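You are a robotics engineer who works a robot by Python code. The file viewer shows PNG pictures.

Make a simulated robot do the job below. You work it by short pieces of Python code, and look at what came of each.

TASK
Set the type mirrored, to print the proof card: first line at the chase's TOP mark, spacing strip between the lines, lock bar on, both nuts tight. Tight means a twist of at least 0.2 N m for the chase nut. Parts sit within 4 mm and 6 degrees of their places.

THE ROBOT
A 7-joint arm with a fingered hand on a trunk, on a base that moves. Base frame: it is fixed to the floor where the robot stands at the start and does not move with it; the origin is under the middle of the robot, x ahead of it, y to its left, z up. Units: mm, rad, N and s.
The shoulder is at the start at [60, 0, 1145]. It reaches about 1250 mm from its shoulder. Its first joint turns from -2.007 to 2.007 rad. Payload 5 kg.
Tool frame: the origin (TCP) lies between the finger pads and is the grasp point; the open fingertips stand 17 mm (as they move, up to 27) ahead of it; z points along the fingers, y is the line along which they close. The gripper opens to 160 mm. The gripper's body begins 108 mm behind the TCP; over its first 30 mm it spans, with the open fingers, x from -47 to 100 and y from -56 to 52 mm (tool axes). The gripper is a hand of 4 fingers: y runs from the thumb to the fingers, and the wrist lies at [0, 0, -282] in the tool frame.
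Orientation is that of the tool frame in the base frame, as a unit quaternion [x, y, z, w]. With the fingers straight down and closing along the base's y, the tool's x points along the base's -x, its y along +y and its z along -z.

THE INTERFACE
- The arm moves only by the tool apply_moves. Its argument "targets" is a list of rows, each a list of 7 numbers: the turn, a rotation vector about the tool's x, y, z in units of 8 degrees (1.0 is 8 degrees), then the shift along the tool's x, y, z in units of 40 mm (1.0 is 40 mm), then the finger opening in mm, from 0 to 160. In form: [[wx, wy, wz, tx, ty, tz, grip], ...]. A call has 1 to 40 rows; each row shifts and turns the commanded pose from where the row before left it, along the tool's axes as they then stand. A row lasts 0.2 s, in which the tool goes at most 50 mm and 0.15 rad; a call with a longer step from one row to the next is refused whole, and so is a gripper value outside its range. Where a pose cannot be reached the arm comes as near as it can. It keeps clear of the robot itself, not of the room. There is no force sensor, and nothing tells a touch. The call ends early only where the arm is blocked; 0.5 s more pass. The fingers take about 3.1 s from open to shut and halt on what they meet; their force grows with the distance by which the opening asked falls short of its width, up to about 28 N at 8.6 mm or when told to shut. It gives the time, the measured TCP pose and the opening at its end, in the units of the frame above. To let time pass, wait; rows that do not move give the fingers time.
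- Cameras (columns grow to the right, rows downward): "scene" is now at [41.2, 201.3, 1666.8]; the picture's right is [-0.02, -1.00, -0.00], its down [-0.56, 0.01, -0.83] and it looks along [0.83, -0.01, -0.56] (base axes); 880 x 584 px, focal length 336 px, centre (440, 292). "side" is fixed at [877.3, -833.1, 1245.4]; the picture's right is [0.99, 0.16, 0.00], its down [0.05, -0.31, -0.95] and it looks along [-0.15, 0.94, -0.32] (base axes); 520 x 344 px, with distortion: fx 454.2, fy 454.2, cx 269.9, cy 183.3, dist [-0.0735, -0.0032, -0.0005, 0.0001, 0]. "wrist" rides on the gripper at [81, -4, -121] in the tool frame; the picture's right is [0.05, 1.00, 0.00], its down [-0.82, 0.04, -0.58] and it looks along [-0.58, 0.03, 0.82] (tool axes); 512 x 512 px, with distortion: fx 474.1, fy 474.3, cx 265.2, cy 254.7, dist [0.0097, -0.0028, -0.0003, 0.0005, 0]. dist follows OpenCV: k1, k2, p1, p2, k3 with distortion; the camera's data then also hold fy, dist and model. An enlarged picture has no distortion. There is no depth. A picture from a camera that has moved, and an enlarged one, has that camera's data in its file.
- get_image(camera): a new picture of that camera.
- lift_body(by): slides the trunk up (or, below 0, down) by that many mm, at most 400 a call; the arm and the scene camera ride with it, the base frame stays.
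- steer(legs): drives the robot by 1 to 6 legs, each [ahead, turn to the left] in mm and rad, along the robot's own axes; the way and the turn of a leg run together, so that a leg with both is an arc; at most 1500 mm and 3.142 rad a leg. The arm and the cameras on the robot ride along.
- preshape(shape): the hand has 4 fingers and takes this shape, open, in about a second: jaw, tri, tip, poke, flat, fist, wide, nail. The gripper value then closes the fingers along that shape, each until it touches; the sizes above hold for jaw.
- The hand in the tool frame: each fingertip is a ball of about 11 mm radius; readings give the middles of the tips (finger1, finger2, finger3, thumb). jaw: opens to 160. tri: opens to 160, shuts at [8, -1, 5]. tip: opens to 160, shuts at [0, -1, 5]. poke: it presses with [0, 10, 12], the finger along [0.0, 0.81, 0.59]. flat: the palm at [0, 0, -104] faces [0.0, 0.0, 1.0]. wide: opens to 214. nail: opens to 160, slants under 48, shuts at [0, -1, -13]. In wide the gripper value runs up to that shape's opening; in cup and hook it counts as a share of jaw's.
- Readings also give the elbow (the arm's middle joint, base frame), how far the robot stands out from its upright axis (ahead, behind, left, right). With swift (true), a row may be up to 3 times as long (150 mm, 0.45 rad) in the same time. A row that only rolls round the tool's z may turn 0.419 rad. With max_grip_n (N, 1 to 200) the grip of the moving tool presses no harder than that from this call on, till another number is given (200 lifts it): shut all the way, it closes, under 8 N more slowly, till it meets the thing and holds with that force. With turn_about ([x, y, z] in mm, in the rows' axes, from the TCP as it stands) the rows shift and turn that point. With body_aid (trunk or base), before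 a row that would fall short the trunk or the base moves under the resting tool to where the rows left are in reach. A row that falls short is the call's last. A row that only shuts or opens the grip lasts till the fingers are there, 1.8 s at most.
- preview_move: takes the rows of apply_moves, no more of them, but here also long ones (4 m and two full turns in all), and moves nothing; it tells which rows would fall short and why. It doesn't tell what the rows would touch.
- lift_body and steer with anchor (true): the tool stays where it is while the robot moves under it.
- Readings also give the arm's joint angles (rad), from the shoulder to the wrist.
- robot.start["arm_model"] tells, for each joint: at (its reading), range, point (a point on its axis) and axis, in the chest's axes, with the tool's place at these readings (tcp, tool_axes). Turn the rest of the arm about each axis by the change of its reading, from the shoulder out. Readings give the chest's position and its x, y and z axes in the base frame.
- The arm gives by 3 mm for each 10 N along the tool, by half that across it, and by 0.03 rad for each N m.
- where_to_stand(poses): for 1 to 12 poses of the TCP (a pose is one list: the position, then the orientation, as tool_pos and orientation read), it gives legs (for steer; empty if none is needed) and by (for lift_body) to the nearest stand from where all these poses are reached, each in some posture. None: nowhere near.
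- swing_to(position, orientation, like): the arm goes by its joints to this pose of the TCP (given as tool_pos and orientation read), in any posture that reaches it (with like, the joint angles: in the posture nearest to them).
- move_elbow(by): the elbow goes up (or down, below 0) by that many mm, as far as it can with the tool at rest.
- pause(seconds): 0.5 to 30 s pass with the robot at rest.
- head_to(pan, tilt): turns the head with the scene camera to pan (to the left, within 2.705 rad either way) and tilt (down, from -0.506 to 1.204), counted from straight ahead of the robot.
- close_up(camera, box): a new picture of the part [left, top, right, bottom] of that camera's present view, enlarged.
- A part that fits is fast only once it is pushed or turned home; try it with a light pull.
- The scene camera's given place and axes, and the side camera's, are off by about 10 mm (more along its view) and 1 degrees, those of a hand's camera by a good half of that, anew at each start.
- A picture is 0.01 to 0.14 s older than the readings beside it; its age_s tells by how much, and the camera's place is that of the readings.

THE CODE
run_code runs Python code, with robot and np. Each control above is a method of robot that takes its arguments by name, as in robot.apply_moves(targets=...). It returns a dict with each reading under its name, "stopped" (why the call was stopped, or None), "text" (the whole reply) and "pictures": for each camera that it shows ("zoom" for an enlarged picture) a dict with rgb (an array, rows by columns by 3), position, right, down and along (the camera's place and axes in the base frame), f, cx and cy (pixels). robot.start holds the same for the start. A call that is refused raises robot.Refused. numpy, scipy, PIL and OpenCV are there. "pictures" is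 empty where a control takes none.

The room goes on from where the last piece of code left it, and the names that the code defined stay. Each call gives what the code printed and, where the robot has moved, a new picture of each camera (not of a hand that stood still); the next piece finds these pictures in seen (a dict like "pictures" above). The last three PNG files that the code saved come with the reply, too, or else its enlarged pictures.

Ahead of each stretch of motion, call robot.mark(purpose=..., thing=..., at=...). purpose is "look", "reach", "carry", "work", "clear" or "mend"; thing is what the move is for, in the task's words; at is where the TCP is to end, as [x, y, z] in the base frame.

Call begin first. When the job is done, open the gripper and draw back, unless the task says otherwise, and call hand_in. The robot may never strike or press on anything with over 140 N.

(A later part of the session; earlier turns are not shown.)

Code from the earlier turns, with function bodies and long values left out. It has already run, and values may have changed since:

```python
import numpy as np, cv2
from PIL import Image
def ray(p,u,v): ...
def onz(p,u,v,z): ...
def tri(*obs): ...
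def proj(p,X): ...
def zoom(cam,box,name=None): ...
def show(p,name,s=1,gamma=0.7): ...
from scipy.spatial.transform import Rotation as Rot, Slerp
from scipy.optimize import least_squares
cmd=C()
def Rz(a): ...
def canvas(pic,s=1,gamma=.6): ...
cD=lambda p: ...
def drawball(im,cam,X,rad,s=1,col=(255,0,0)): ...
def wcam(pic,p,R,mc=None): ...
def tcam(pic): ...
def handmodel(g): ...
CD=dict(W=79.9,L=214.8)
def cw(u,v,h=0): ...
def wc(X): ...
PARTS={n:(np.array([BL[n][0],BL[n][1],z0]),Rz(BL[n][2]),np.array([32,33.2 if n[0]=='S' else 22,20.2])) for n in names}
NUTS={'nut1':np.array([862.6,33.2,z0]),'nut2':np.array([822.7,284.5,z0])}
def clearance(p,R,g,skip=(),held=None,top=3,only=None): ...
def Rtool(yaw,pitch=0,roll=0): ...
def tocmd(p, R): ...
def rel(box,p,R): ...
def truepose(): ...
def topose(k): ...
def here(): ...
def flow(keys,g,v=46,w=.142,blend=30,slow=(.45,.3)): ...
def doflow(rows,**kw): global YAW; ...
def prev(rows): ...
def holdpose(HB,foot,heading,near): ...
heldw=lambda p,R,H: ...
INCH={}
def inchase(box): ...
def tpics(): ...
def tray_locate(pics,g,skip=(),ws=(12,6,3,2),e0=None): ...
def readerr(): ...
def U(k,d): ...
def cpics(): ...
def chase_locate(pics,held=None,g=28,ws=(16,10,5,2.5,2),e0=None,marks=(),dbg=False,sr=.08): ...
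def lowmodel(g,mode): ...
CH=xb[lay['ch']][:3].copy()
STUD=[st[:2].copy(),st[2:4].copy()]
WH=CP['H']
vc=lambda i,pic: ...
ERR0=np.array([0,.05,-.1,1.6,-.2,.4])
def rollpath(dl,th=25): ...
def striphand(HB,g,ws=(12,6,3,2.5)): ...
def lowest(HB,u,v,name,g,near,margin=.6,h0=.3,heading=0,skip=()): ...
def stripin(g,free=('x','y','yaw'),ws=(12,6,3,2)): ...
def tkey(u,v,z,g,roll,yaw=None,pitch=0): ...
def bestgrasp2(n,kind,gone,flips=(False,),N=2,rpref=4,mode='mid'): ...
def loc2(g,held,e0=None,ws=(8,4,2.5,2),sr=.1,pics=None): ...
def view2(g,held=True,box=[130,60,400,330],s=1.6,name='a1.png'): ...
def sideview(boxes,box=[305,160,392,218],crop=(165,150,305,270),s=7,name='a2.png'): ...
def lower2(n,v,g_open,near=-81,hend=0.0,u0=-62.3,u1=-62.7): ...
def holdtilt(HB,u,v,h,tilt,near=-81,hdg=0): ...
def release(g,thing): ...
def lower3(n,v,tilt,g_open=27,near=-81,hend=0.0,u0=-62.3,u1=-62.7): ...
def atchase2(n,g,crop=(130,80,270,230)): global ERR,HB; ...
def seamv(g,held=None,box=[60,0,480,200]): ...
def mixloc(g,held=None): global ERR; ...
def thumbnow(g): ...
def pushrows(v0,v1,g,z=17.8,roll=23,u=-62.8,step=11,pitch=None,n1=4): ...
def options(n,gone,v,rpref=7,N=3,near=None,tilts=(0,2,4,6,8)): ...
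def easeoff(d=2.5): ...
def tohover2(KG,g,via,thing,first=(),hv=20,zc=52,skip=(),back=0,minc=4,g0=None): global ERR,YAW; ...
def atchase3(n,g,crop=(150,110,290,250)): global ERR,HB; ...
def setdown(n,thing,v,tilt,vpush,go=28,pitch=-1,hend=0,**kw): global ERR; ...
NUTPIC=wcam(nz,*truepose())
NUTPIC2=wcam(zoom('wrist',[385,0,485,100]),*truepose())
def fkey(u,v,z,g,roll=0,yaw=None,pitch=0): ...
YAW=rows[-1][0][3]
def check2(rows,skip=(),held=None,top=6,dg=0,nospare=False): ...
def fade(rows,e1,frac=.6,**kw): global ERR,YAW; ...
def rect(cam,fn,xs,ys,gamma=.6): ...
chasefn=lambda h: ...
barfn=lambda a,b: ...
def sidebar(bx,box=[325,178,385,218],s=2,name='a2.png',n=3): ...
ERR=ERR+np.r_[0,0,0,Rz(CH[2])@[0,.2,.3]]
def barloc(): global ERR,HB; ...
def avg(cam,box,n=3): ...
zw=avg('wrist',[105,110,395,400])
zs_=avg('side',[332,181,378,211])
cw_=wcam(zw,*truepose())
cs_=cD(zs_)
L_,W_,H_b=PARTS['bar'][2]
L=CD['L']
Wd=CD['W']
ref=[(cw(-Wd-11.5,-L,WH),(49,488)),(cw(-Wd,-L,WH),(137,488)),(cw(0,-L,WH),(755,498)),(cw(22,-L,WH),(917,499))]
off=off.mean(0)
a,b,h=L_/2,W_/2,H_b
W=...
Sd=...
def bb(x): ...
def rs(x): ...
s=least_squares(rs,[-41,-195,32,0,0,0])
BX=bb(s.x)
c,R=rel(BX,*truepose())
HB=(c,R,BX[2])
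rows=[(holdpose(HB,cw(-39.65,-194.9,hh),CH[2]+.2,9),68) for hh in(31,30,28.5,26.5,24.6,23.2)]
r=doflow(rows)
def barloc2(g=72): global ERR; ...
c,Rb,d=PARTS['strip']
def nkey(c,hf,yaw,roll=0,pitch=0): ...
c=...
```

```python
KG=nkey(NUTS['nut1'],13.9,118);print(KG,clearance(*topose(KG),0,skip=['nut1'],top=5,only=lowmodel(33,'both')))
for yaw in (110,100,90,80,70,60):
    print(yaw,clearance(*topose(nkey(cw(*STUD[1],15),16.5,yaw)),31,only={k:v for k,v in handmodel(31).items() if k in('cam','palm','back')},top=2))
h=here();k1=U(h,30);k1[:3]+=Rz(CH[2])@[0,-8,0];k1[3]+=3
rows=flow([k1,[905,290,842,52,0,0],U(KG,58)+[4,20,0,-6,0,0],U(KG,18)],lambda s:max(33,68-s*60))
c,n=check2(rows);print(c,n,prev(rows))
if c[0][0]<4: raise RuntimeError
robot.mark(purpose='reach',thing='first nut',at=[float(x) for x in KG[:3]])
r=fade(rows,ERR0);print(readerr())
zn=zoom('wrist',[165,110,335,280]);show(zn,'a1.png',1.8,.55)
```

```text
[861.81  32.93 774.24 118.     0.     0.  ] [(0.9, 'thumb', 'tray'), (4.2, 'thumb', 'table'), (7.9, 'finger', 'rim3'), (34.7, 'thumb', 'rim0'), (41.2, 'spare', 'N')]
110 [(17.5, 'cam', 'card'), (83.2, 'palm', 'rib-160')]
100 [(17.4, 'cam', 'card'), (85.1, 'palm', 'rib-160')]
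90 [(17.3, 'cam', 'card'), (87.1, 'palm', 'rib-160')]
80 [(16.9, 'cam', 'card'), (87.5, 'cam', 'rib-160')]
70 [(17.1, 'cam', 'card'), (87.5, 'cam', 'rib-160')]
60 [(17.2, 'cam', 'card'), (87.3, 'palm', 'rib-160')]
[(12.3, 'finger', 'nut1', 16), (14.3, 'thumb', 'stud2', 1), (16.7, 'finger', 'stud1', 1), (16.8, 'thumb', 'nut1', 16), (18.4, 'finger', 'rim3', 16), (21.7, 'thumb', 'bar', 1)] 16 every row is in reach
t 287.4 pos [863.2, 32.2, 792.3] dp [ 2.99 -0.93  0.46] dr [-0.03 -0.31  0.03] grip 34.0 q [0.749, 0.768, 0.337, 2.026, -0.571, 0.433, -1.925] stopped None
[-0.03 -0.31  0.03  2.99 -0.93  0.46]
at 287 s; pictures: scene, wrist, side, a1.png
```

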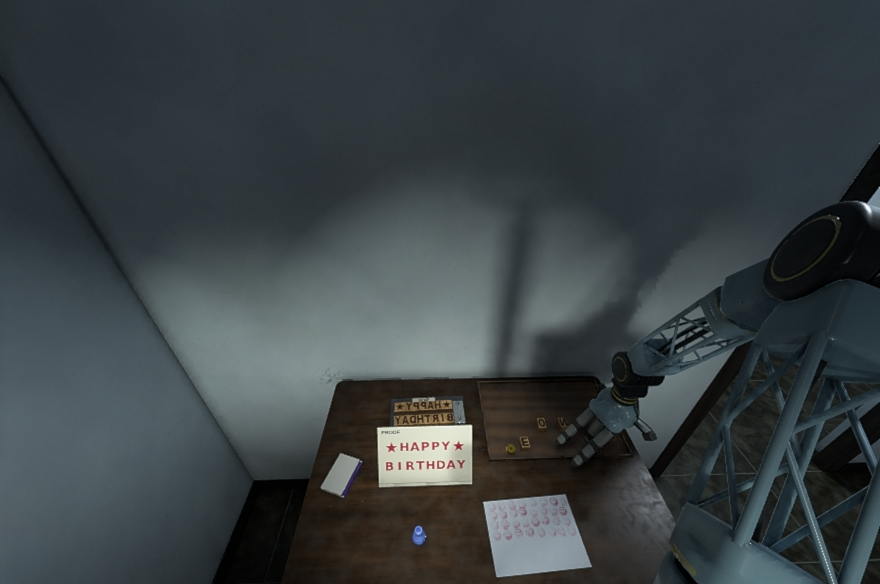

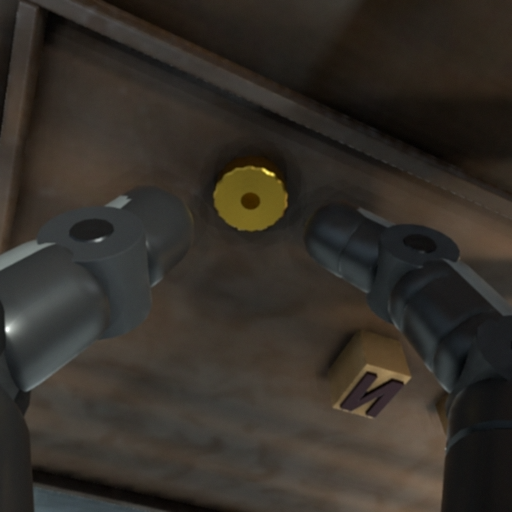

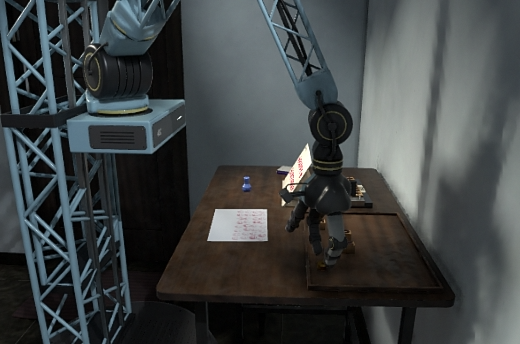

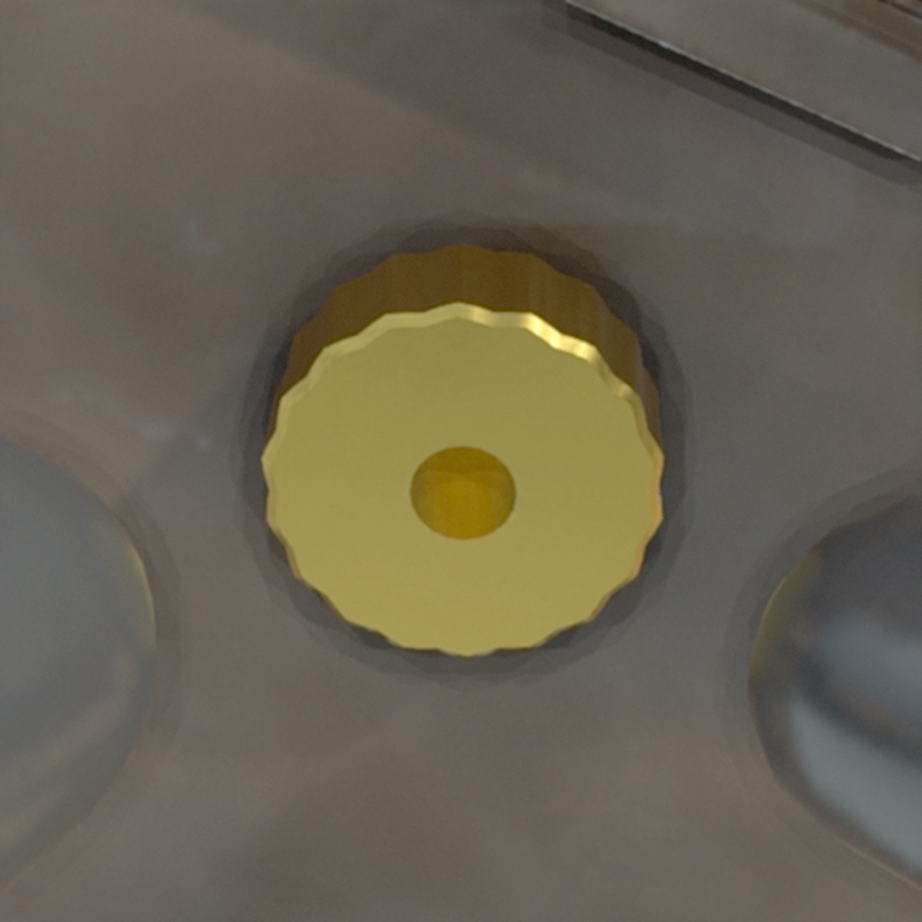

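```python
tp=tpics()+[zoom('wrist',[300,290,480,470])];e,q=tray_locate(tp,33,e0=(readerr()+ERR0)/2);print(e,q,readerr());ERR=e
cam=wcam(zn,*truepose());print('hole',onz(cam,463/1.8,492/1.8,754.3+13.5),NUTS['nut1'])
for nm,P_ in (('pic1',NUTPIC),('pic2',NUTPIC2)): pass
print('old view',onz(NUTPIC,305/1.2,338/1.2,754.3+13.5))
X,res_=tri((cam,463/1.8,492/1.8),(NUTPIC,305/1.2,338/1.2));print(X,res_)
def drawnut(im,cam,c,R=np.eye(3),s=1,col=(0,255,255),rad=13.1,H=13.5):
    t=np.linspace(0,2*np.pi,73)
    for r_,h_ in((rad,H-.5),(3.5,H),(rad,.5)):
        Uv=proj(cam,c+np.c_[r_*np.cos(t),r_*np.sin(t),h_+0*t]@R.T)*s;cv2.polylines(im,[np.int32((Uv-.5)*16)],True,col,1,cv2.LINE_AA,4)
c=onz(cam,463/1.8,492/1.8,754.3+13.5)-[0,0,13.5];im=canvas(zn,1.8,.55);drawnut(im,cam,c,s=1.8);Image.fromarray(im).save('a1.png')
```

```text
[ 0.19 -0.25 -0.51  1.6   1.17 -0.05] (88, 0.46) [-0.03 -0.31  0.03  2.99 -0.93  0.46]
hole [861.34  33.47 767.8 ] [861.81  32.93 754.34]
old view [862.38  33.02 767.8 ]
[861.71  33.21 767.34] [0.4, 0.4]
at 287 s; pictures: a1.png
```

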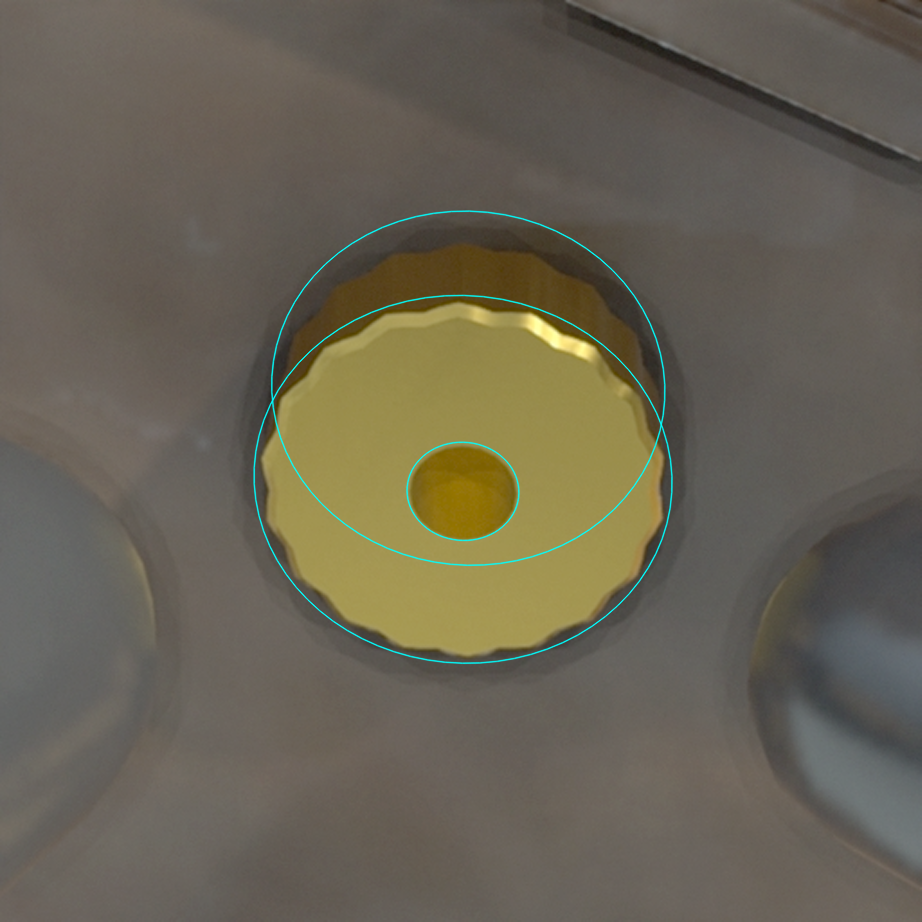

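```python
NUTS['nut1']=np.array([861.4,33.4,754.3]);ND=np.array([25.3,25.3,13.1])
def picknut(n,KG,g,gc,via,kp,thing,f=7,zc=48):
    global ERR,HB,YAW
    c,R=rel((NUTS[n],np.eye(3)),*topose(KG));HB=(c,R,ND)
    rows=flow([KG],g,v=9,slow=(.7,.5));rows+=[(rows[-1][0],g),(rows[-1][0],gc),(rows[-1][0],gc)]
    keep=(cmd.p.copy(),cmd.R.copy(),cmd.g);cmd.p,cmd.R=tocmd(*topose(KG));cmd.g=gc;y0=YAW
    try:
        rows2=flow([U(KG,zc)]+via+[U(kp,24),kp],gc);c_,nn=check2(rows2,[n],HB,dg=3)
    finally: cmd.p,cmd.R,cmd.g=keep
    t=prev([rows[-1]]+rows2);print('clear',c_,nn,t)
    if t!='every row is in reach' or min([x[0] for x in c_ if 1<x[3]<nn-1]+[9])<4: raise RuntimeError('not safe')
    r=doflow(rows,max_grip_n=f,quiet=True);print(r['grip_width'],r['fingertips'],readerr())
    if r['stopped'] or r['grip_width']<gc+.8: raise RuntimeError('no hold')
    robot.mark(purpose='carry',thing=thing,at=[float(v) for v in kp[:3]-[0,0,6]])
    return fade(rows2,[0,0,-.1,2.6,.3,1.3])
KG=nkey(NUTS['nut1'],14.1,118)
kp=nkey(cw(*STUD[1],33.5),14.1,108)
r=picknut('nut1',KG,33,19,[],kp,'first nut')
print(r['fingertips'])
zn=avg('wrist',[165,130,335,300]);show(zn,'a1.png',1.8,.55)
zs_=avg('side',[328,176,374,207]);show(zs_,'a2.png',2,.6)
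```

```text
clear [(2.9, 'splay', 'card', 8), (4.1, 'spare', 'rib-160', 9), (4.5, 'held', 'stud2', 12), (11.9, 'held', 'B', 12), (13.4, 'held', 'table', 1), (13.9, 'held', 'rim3', 1)] 12 every row is in reach
Traceback (most recent call last):
  File "code152", line 18, in <module>
    r=picknut('nut1',KG,33,19,[],kp,'first nut')
  File "code152", line 11, in picknut
    if t!='every row is in reach' or min([x[0] for x in c_ if 1<x[3]<nn-1]+[9])<4: raise RuntimeError('not safe')
                                                                                   ^^^^^^^^^^^^^^^^^^^^^^^^^^^^^^
RuntimeError: not safe
at 287 s; pictures: scene, wrist, side
```

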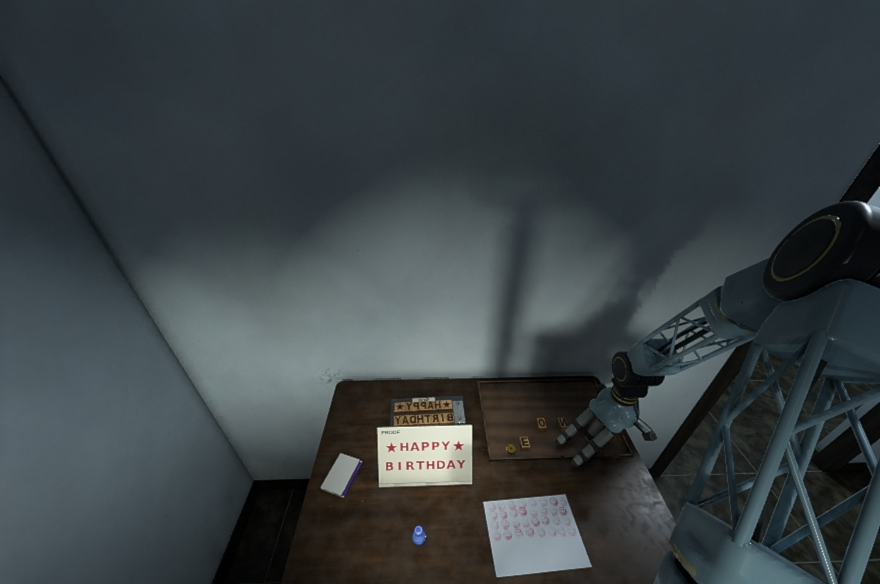

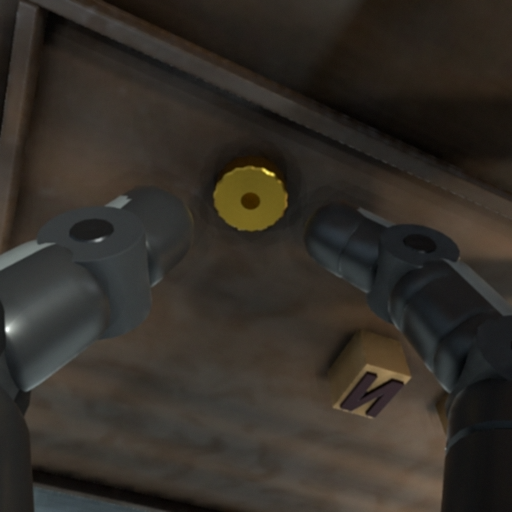

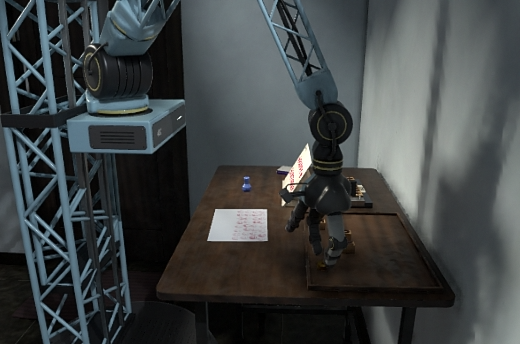

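```python
kp=nkey(cw(*STUD[1],33.5),14.1,66)
r=picknut('nut1',KG,33,19,[[890,250,826,82,0,0]],kp,'first nut')
print(r['fingertips'])
zn=avg('wrist',[165,130,335,300]);show(zn,'a1.png',1.8,.55)
zs_=avg('side',[328,176,374,207]);show(zs_,'a2.png',2,.6)
```

```text
clear [(4.5, 'held', 'stud2', 12), (11.9, 'held', 'B', 12), (13.4, 'held', 'table', 1), (13.9, 'held', 'rim3', 1), (18.5, 'held', 'bar', 12), (18.6, 'spare', 'P1', 12)] 12 every row is in reach
21.4 [[29.7, 105.5, -0.4], [0.7, 18.1, 5.5], [-30.6, 107.2, -2.1], [-0.2, -21.7, 3.3]] [ 0.24 -0.   -0.03  2.9  -0.23  1.85]
t 292.9 pos [898.4, 430.6, 809.0] dp [ 4.95 -0.01  1.14] dr [-0.22  0.05  0.11] grip 18.6 q [-0.115, 0.74, 0.12, 1.948, -0.187, 0.466, -0.67] stopped None
[[29.7, 124.8, -15.2], [-0.1, 20.2, 6.0], [-30.5, 125.6, -14.7], [0.3, -21.1, 3.9]]
at 293 s; pictures: scene, wrist, side, a1.png, a2.png
```

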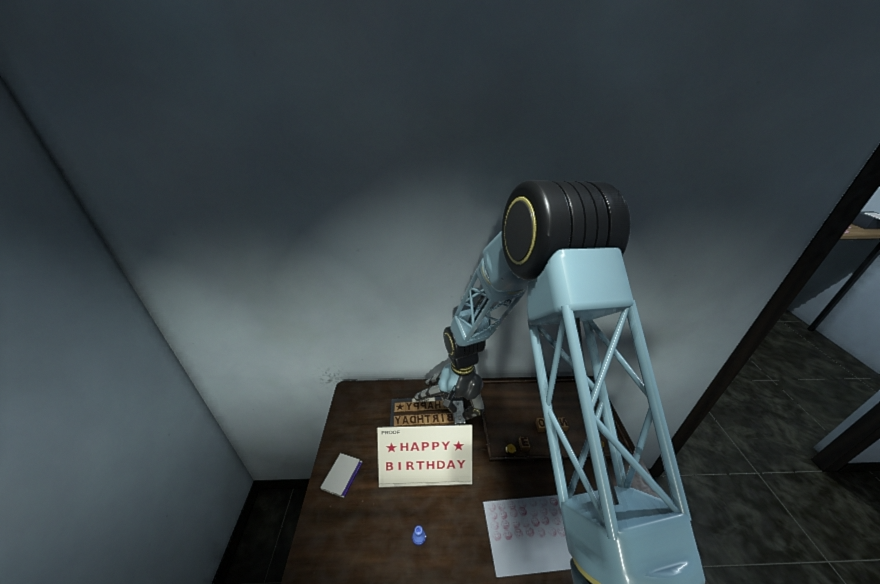

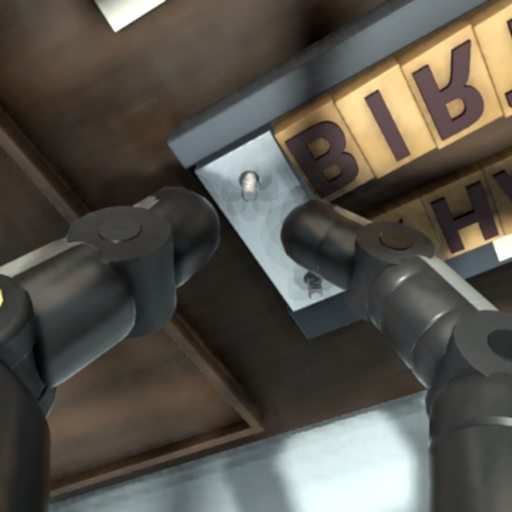

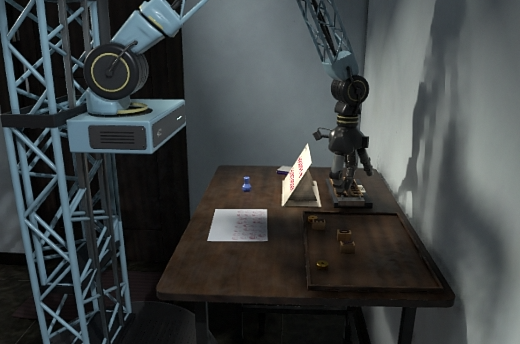

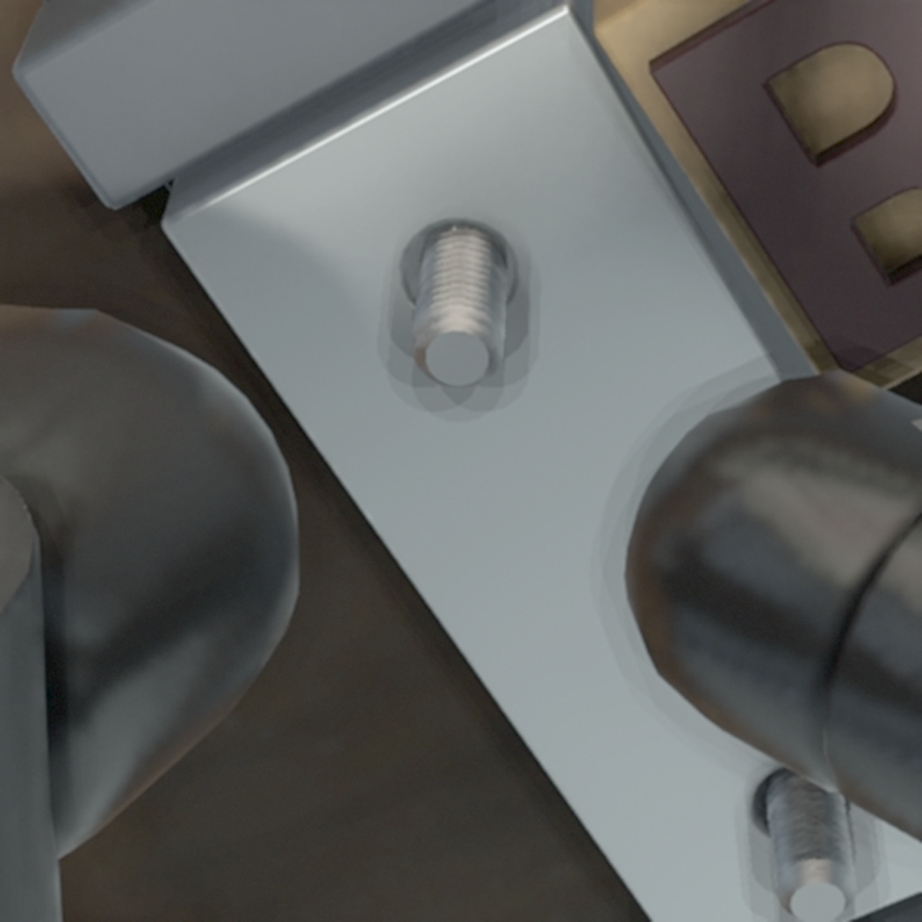

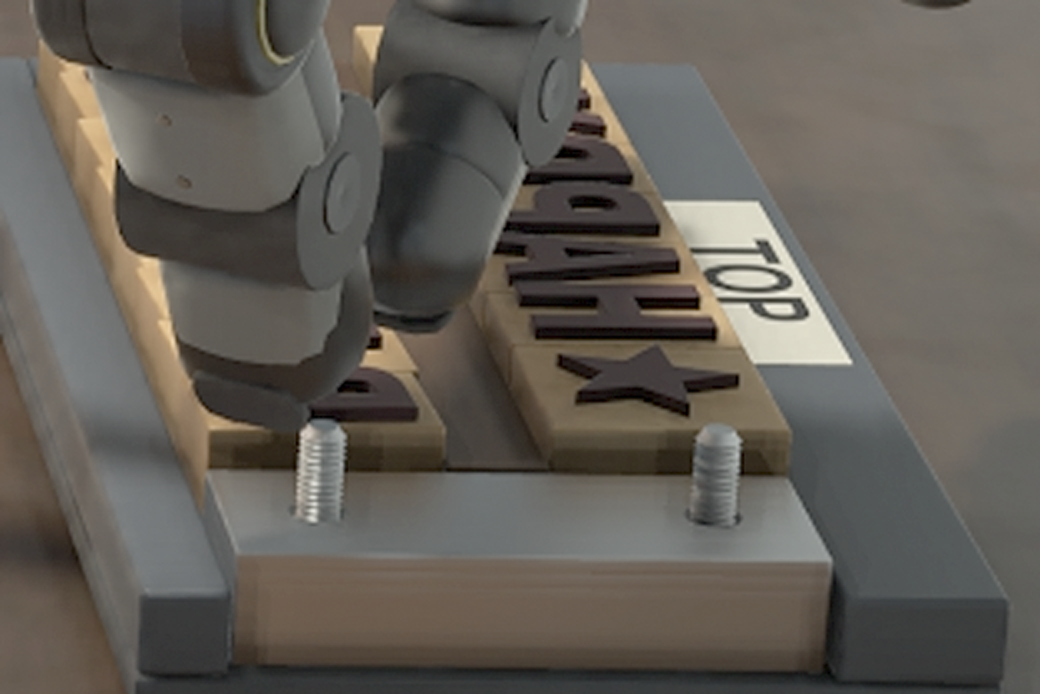

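```python
z=avg('side',[295,240,355,280]);show(z,'a1.png',1.8,.55);camN=cD(z)
print(proj(camN,NUTS['nut1']+[0,0,13])*1.8)
z2=avg('side',[295,200,355,240]);show(z2,'a2.png',1.8,.55)
z3=zoom('scene',[490,425,550,465]);show(z3,'a3.png',1,.55)
```

```text
[[426.68 363.06]]
at 293 s; pictures: a1.png, a2.png, a3.png
```

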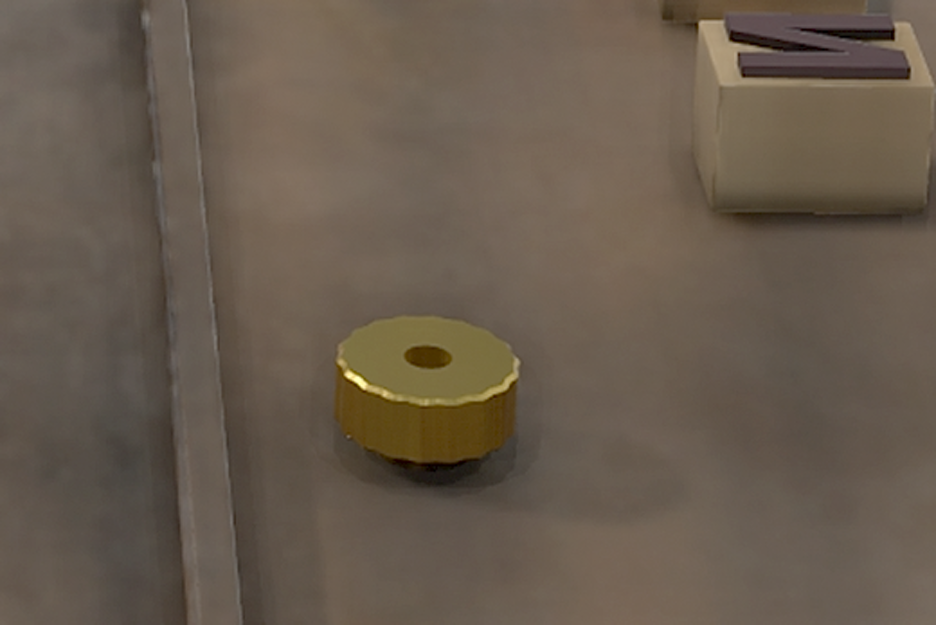

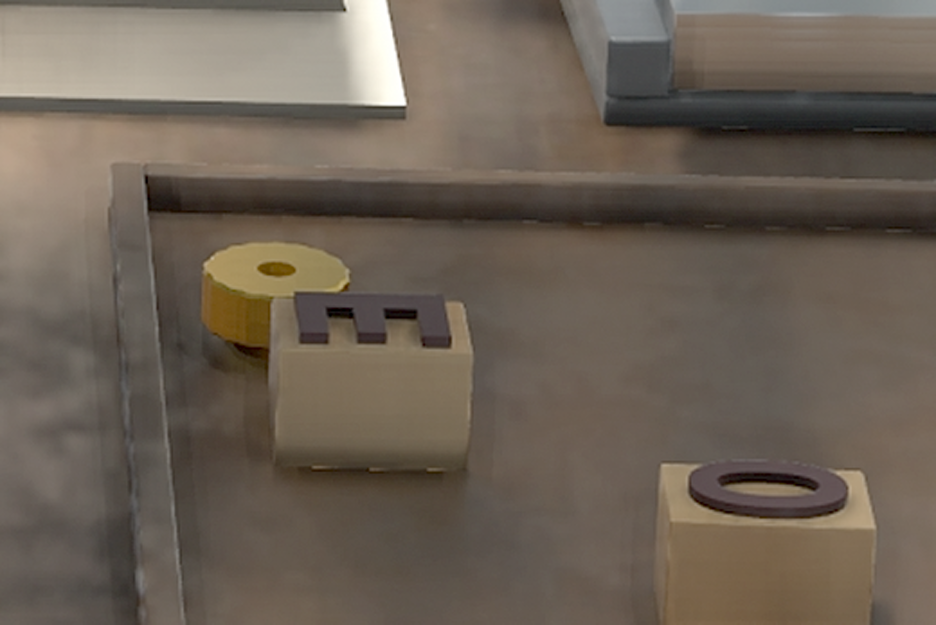

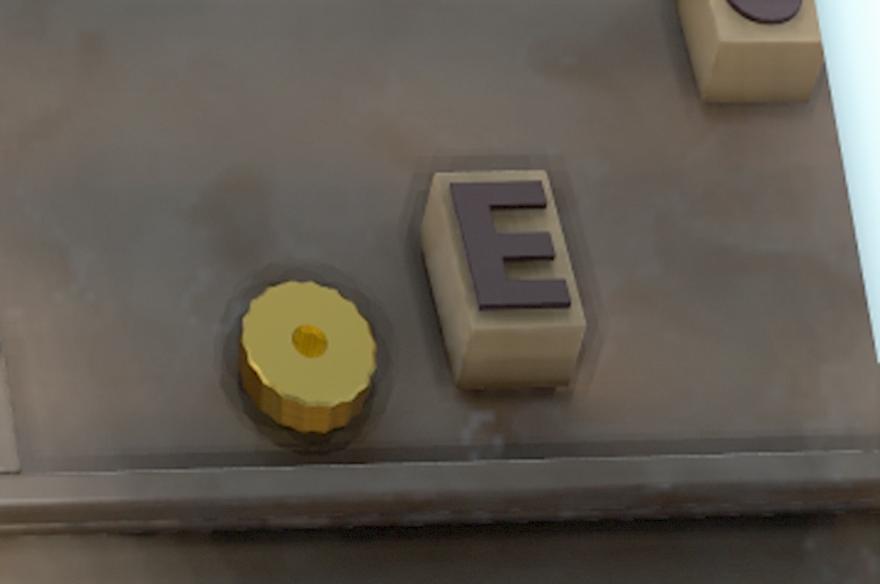

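```python
robot.mark(purpose='mend',thing='first nut',at=[861.5,33.4,765.])
r=robot.preshape(shape='nail');last=r;print(r['text'][:330]);cmd.g=160
KG=nkey(NUTS['nut1'],13.9,118)
rows=flow([[893,300,826,76,0,0],U(KG,52)+[4,30,0,-6,0,0],U(KG,16)],lambda s:max(35,150-s*170))
c,n=check2(rows,nospare=True);print(c,n,prev(rows))
if c[0][0]<4: raise RuntimeError
r=fade(rows,ERR0);print(readerr(),r['fingertips'])
z=avg('side',[285,215,375,275]);show(z,'a2.png',1.8,.5)
```

```text
time_s: 293.8
tool_pos: [898.3, 430.4, 808.9]
orientation: [0.206, 0.978, -0.001, 0.001]
grip_width: 160.0
shape: nail
fingertips: [[29.7, 124.8, -15.2], [-0.1, 86.6, 8.1], [-30.5, 125.6, -14.7], [-0.3, -86.7, 6.5]]
joint angles: [-0.115, 0.738, 0.12, 1.95, -0.187, 0.464, -0.672]
elbow: [679.0, 328.0, 1488.7]
trunk travel left (
[(11.4, 'finger', 'nut1', 11), (14.3, 'thumb', 'nut1', 11), (15.0, 'finger', 'H2', 1), (16.3, 'finger', 'S1', 1), (16.4, 'finger', 'rim3', 11), (18.5, 'finger', 'A1', 1)] 11 every row is in reach
t 296.6 pos [861.3, 34.7, 791.3] dp [1.5 1.1 1.5] dr [ 0.17 -0.14 -0.19] grip 40.8 q [0.759, 0.775, 0.351, 2.023, -0.588, 0.442, -1.908] stopped None
[ 0.17 -0.14 -0.19  1.5   1.1   1.5 ] [[29.7, 121.8, -12.2], [0.0, 26.6, -12.1], [-30.0, 121.1, -11.5], [-0.2, -35.7, -11.8]]
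at 297 s; pictures: scene, wrist, side, a2.png
```

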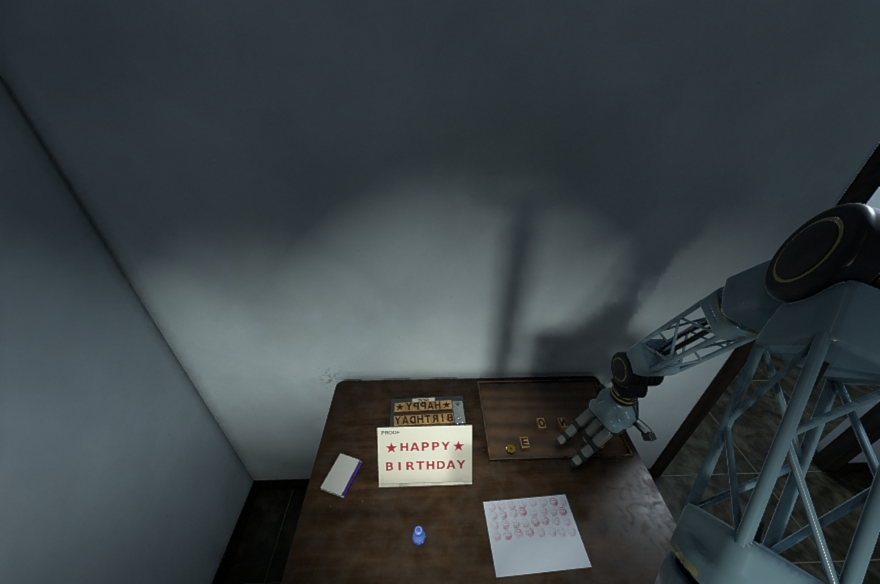

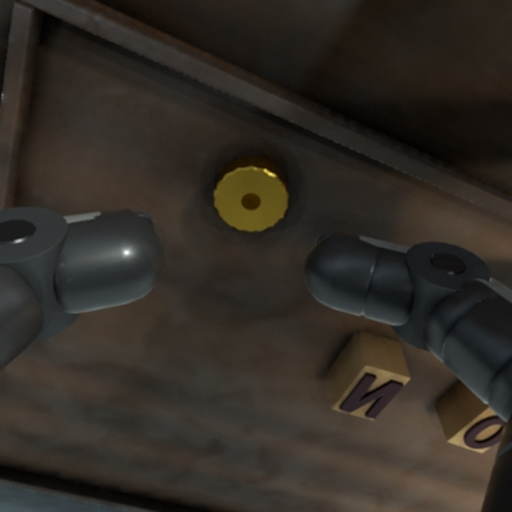

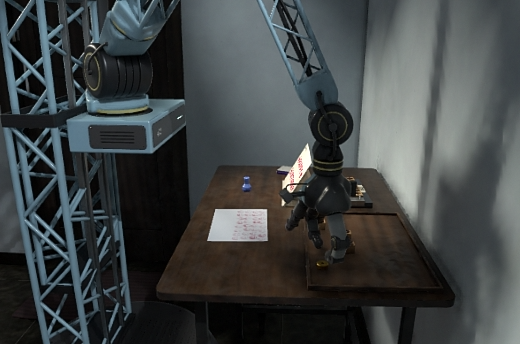

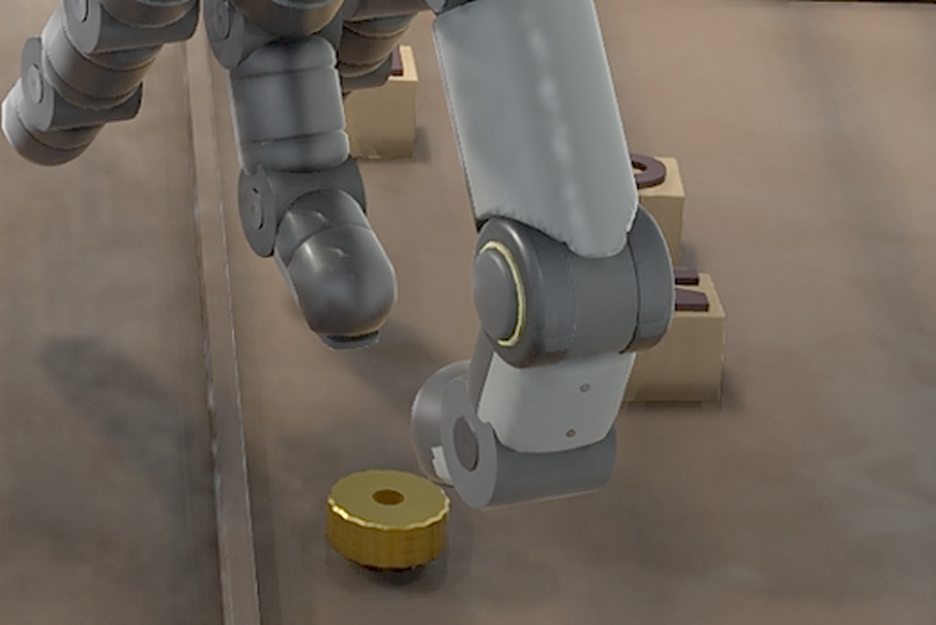

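```python
zw=avg('wrist',[40,120,460,380]);print(zw['rgb'].shape);show(zw,'a1.png',2,.45)
z=avg('side',[305,228,357,263]);show(z,'a2.png',2,.45)
z=avg('scene',[560,405,620,460]);show(z,'a3.png',1.2,.45)
```

```text
(512, 512, 3)
at 297 s; pictures: a1.png, a2.png, a3.png
```

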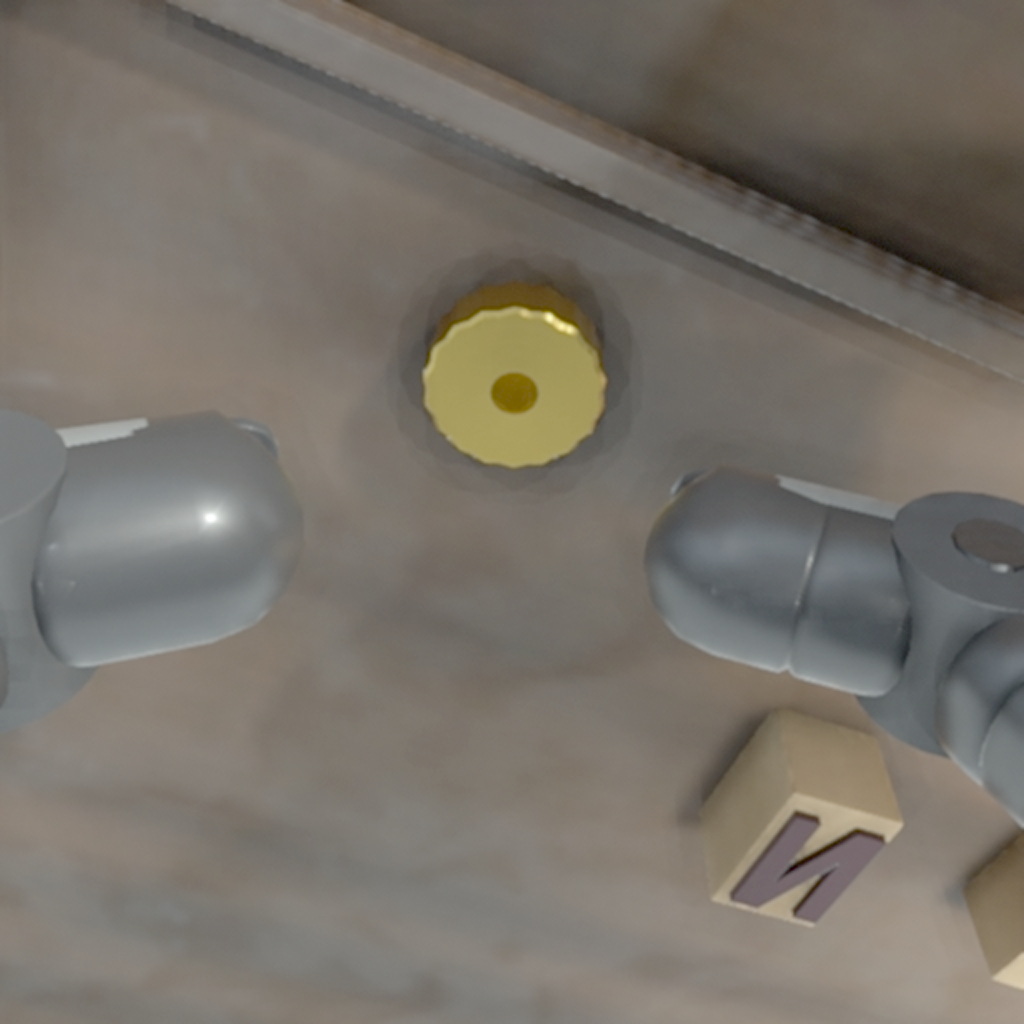

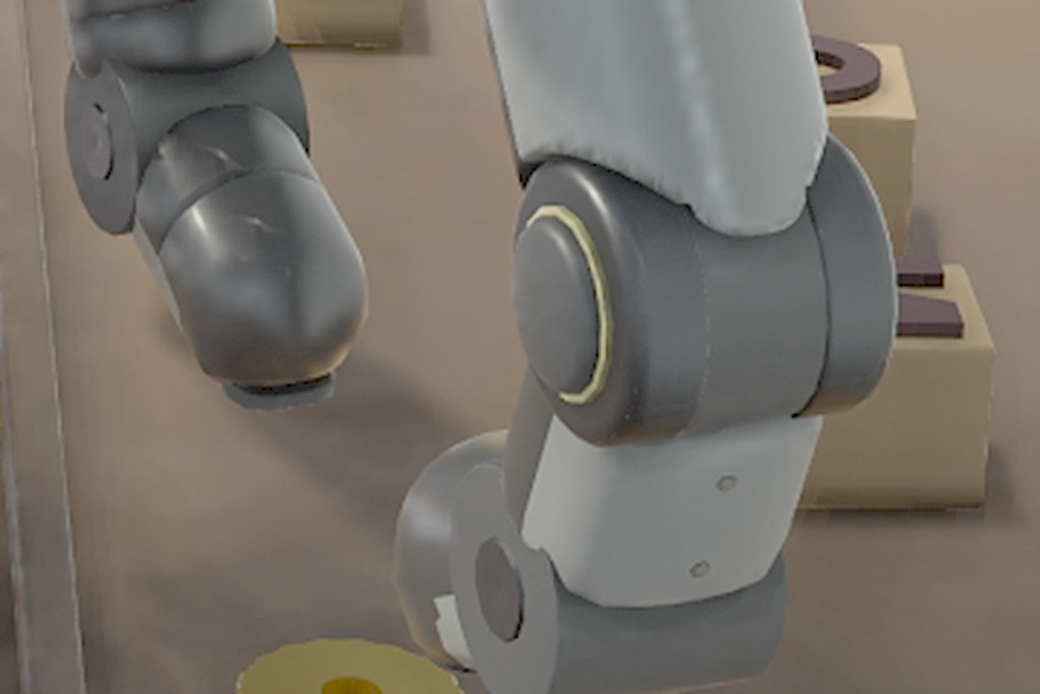

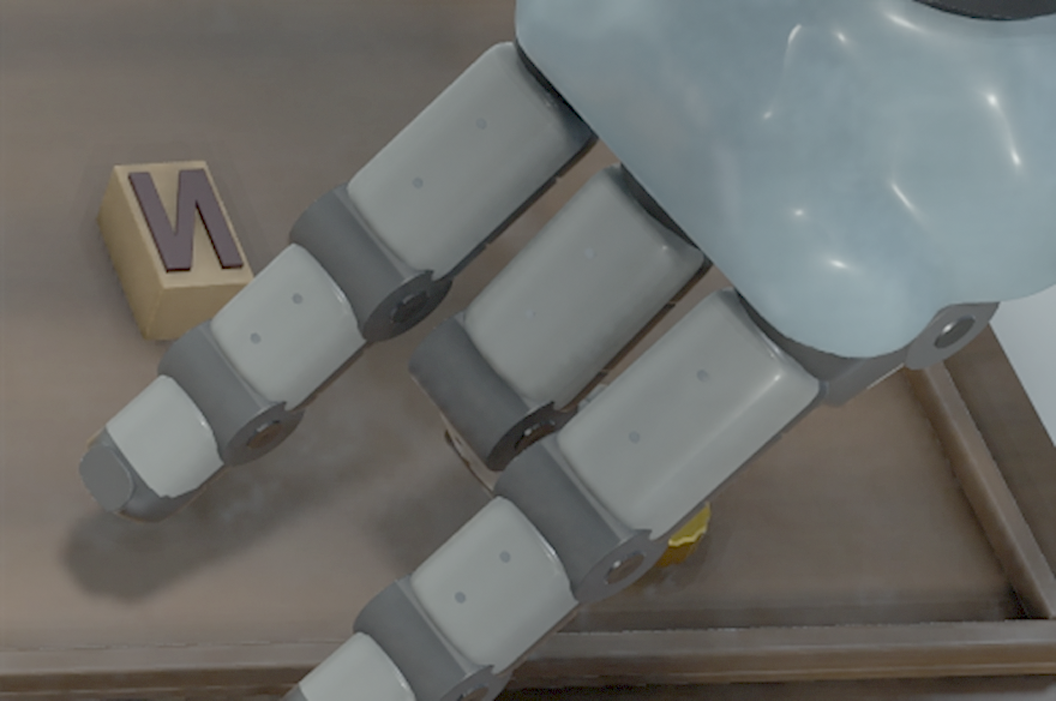

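```python
tc=tcam(zw)
for nm,uv,x in (('thumb nail corner',(270,436),5.5),('finger nail corner',(678,483),4.5),('thumb',(192,525),0),('finger',(742,565),0),('thumb joint',(-10,470),12),('finger joint',(985,545),11)):
    o,d=ray(tc,uv[0]/2,uv[1]/2);print(nm,o+d*(x-o[0])/d[0])
im=canvas(zw,2,.45);drawball(im,tc,np.array([0,26.6,-12.1]),11,2);drawball(im,tc,np.array([0,-35.7,-11.8]),13,2,(0,255,0));drawball(im,tc,np.array([0,-35.7,-11.8]),11,2);Image.fromarray(im).save('a1.png')
tp=tpics()+[zoom('wrist',[300,290,500,490])]
hm0=handmodel
e,q=tray_locate(tp,75,e0=(readerr()+ERR0)/2);print(e,q,readerr());ERR=e
cam=wcam(zw,*truepose());print('hole',onz(cam,514/2,393/2,754.3+13.1))
p,R=truepose();z=avg('side',[305,228,357,263]);cs=cD(z);im=canvas(z,2,.45);drawball(im,cs,p+R@[0,26.6,-12.1],11,2);drawball(im,cs,p+R@[0,-35.7,-11.8],13,2,(0,255,0));Image.fromarray(im).save('a2.png')
for uv in ((225,395),(255,410),(300,408),(333,392)):
    o,d=ray(cs,uv[0]/2,uv[1]/2);o=R.T@(o-p);d=R.T@d
    print([ (o+d*(y-o[1])/d[1]).round(1) for y in (18,21,24)])
```

```text
thumb nail corner [  5.5  -29.26   1.46]
finger nail corner [ 4.5  19.74 -2.39]
thumb [  0.   -36.31  -9.87]
finger [  0.    26.86 -11.98]
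thumb joint [ 12.   -53.15 -18.58]
finger joint [ 11.    49.28 -20.97]
[ 0.24  0.01 -0.52  1.83  1.15  1.42] (114, 0.5) [ 0.17 -0.14 -0.19  1.5   1.1   1.5 ]
hole [861.06  34.13 767.4 ]
[array([ 8.7, 18. , -4.6]), array([ 7.3, 21. , -2.9]), array([ 5.9, 24. , -1.3])]
[array([ 5. , 18. , -2.2]), array([ 3.6, 21. , -0.5]), array([ 2.2, 24. ,  1.1])]
[array([-0.5, 18. , -1.6]), array([-1.9, 21. ,  0. ]), array([-3.3, 24. ,  1.7])]
[array([-4.4, 18. , -3. ]), array([-5.8, 21. , -1.3]), array([-7.2, 24. ,  0.3])]
at 297 s; pictures: a1.png, a2.png
```

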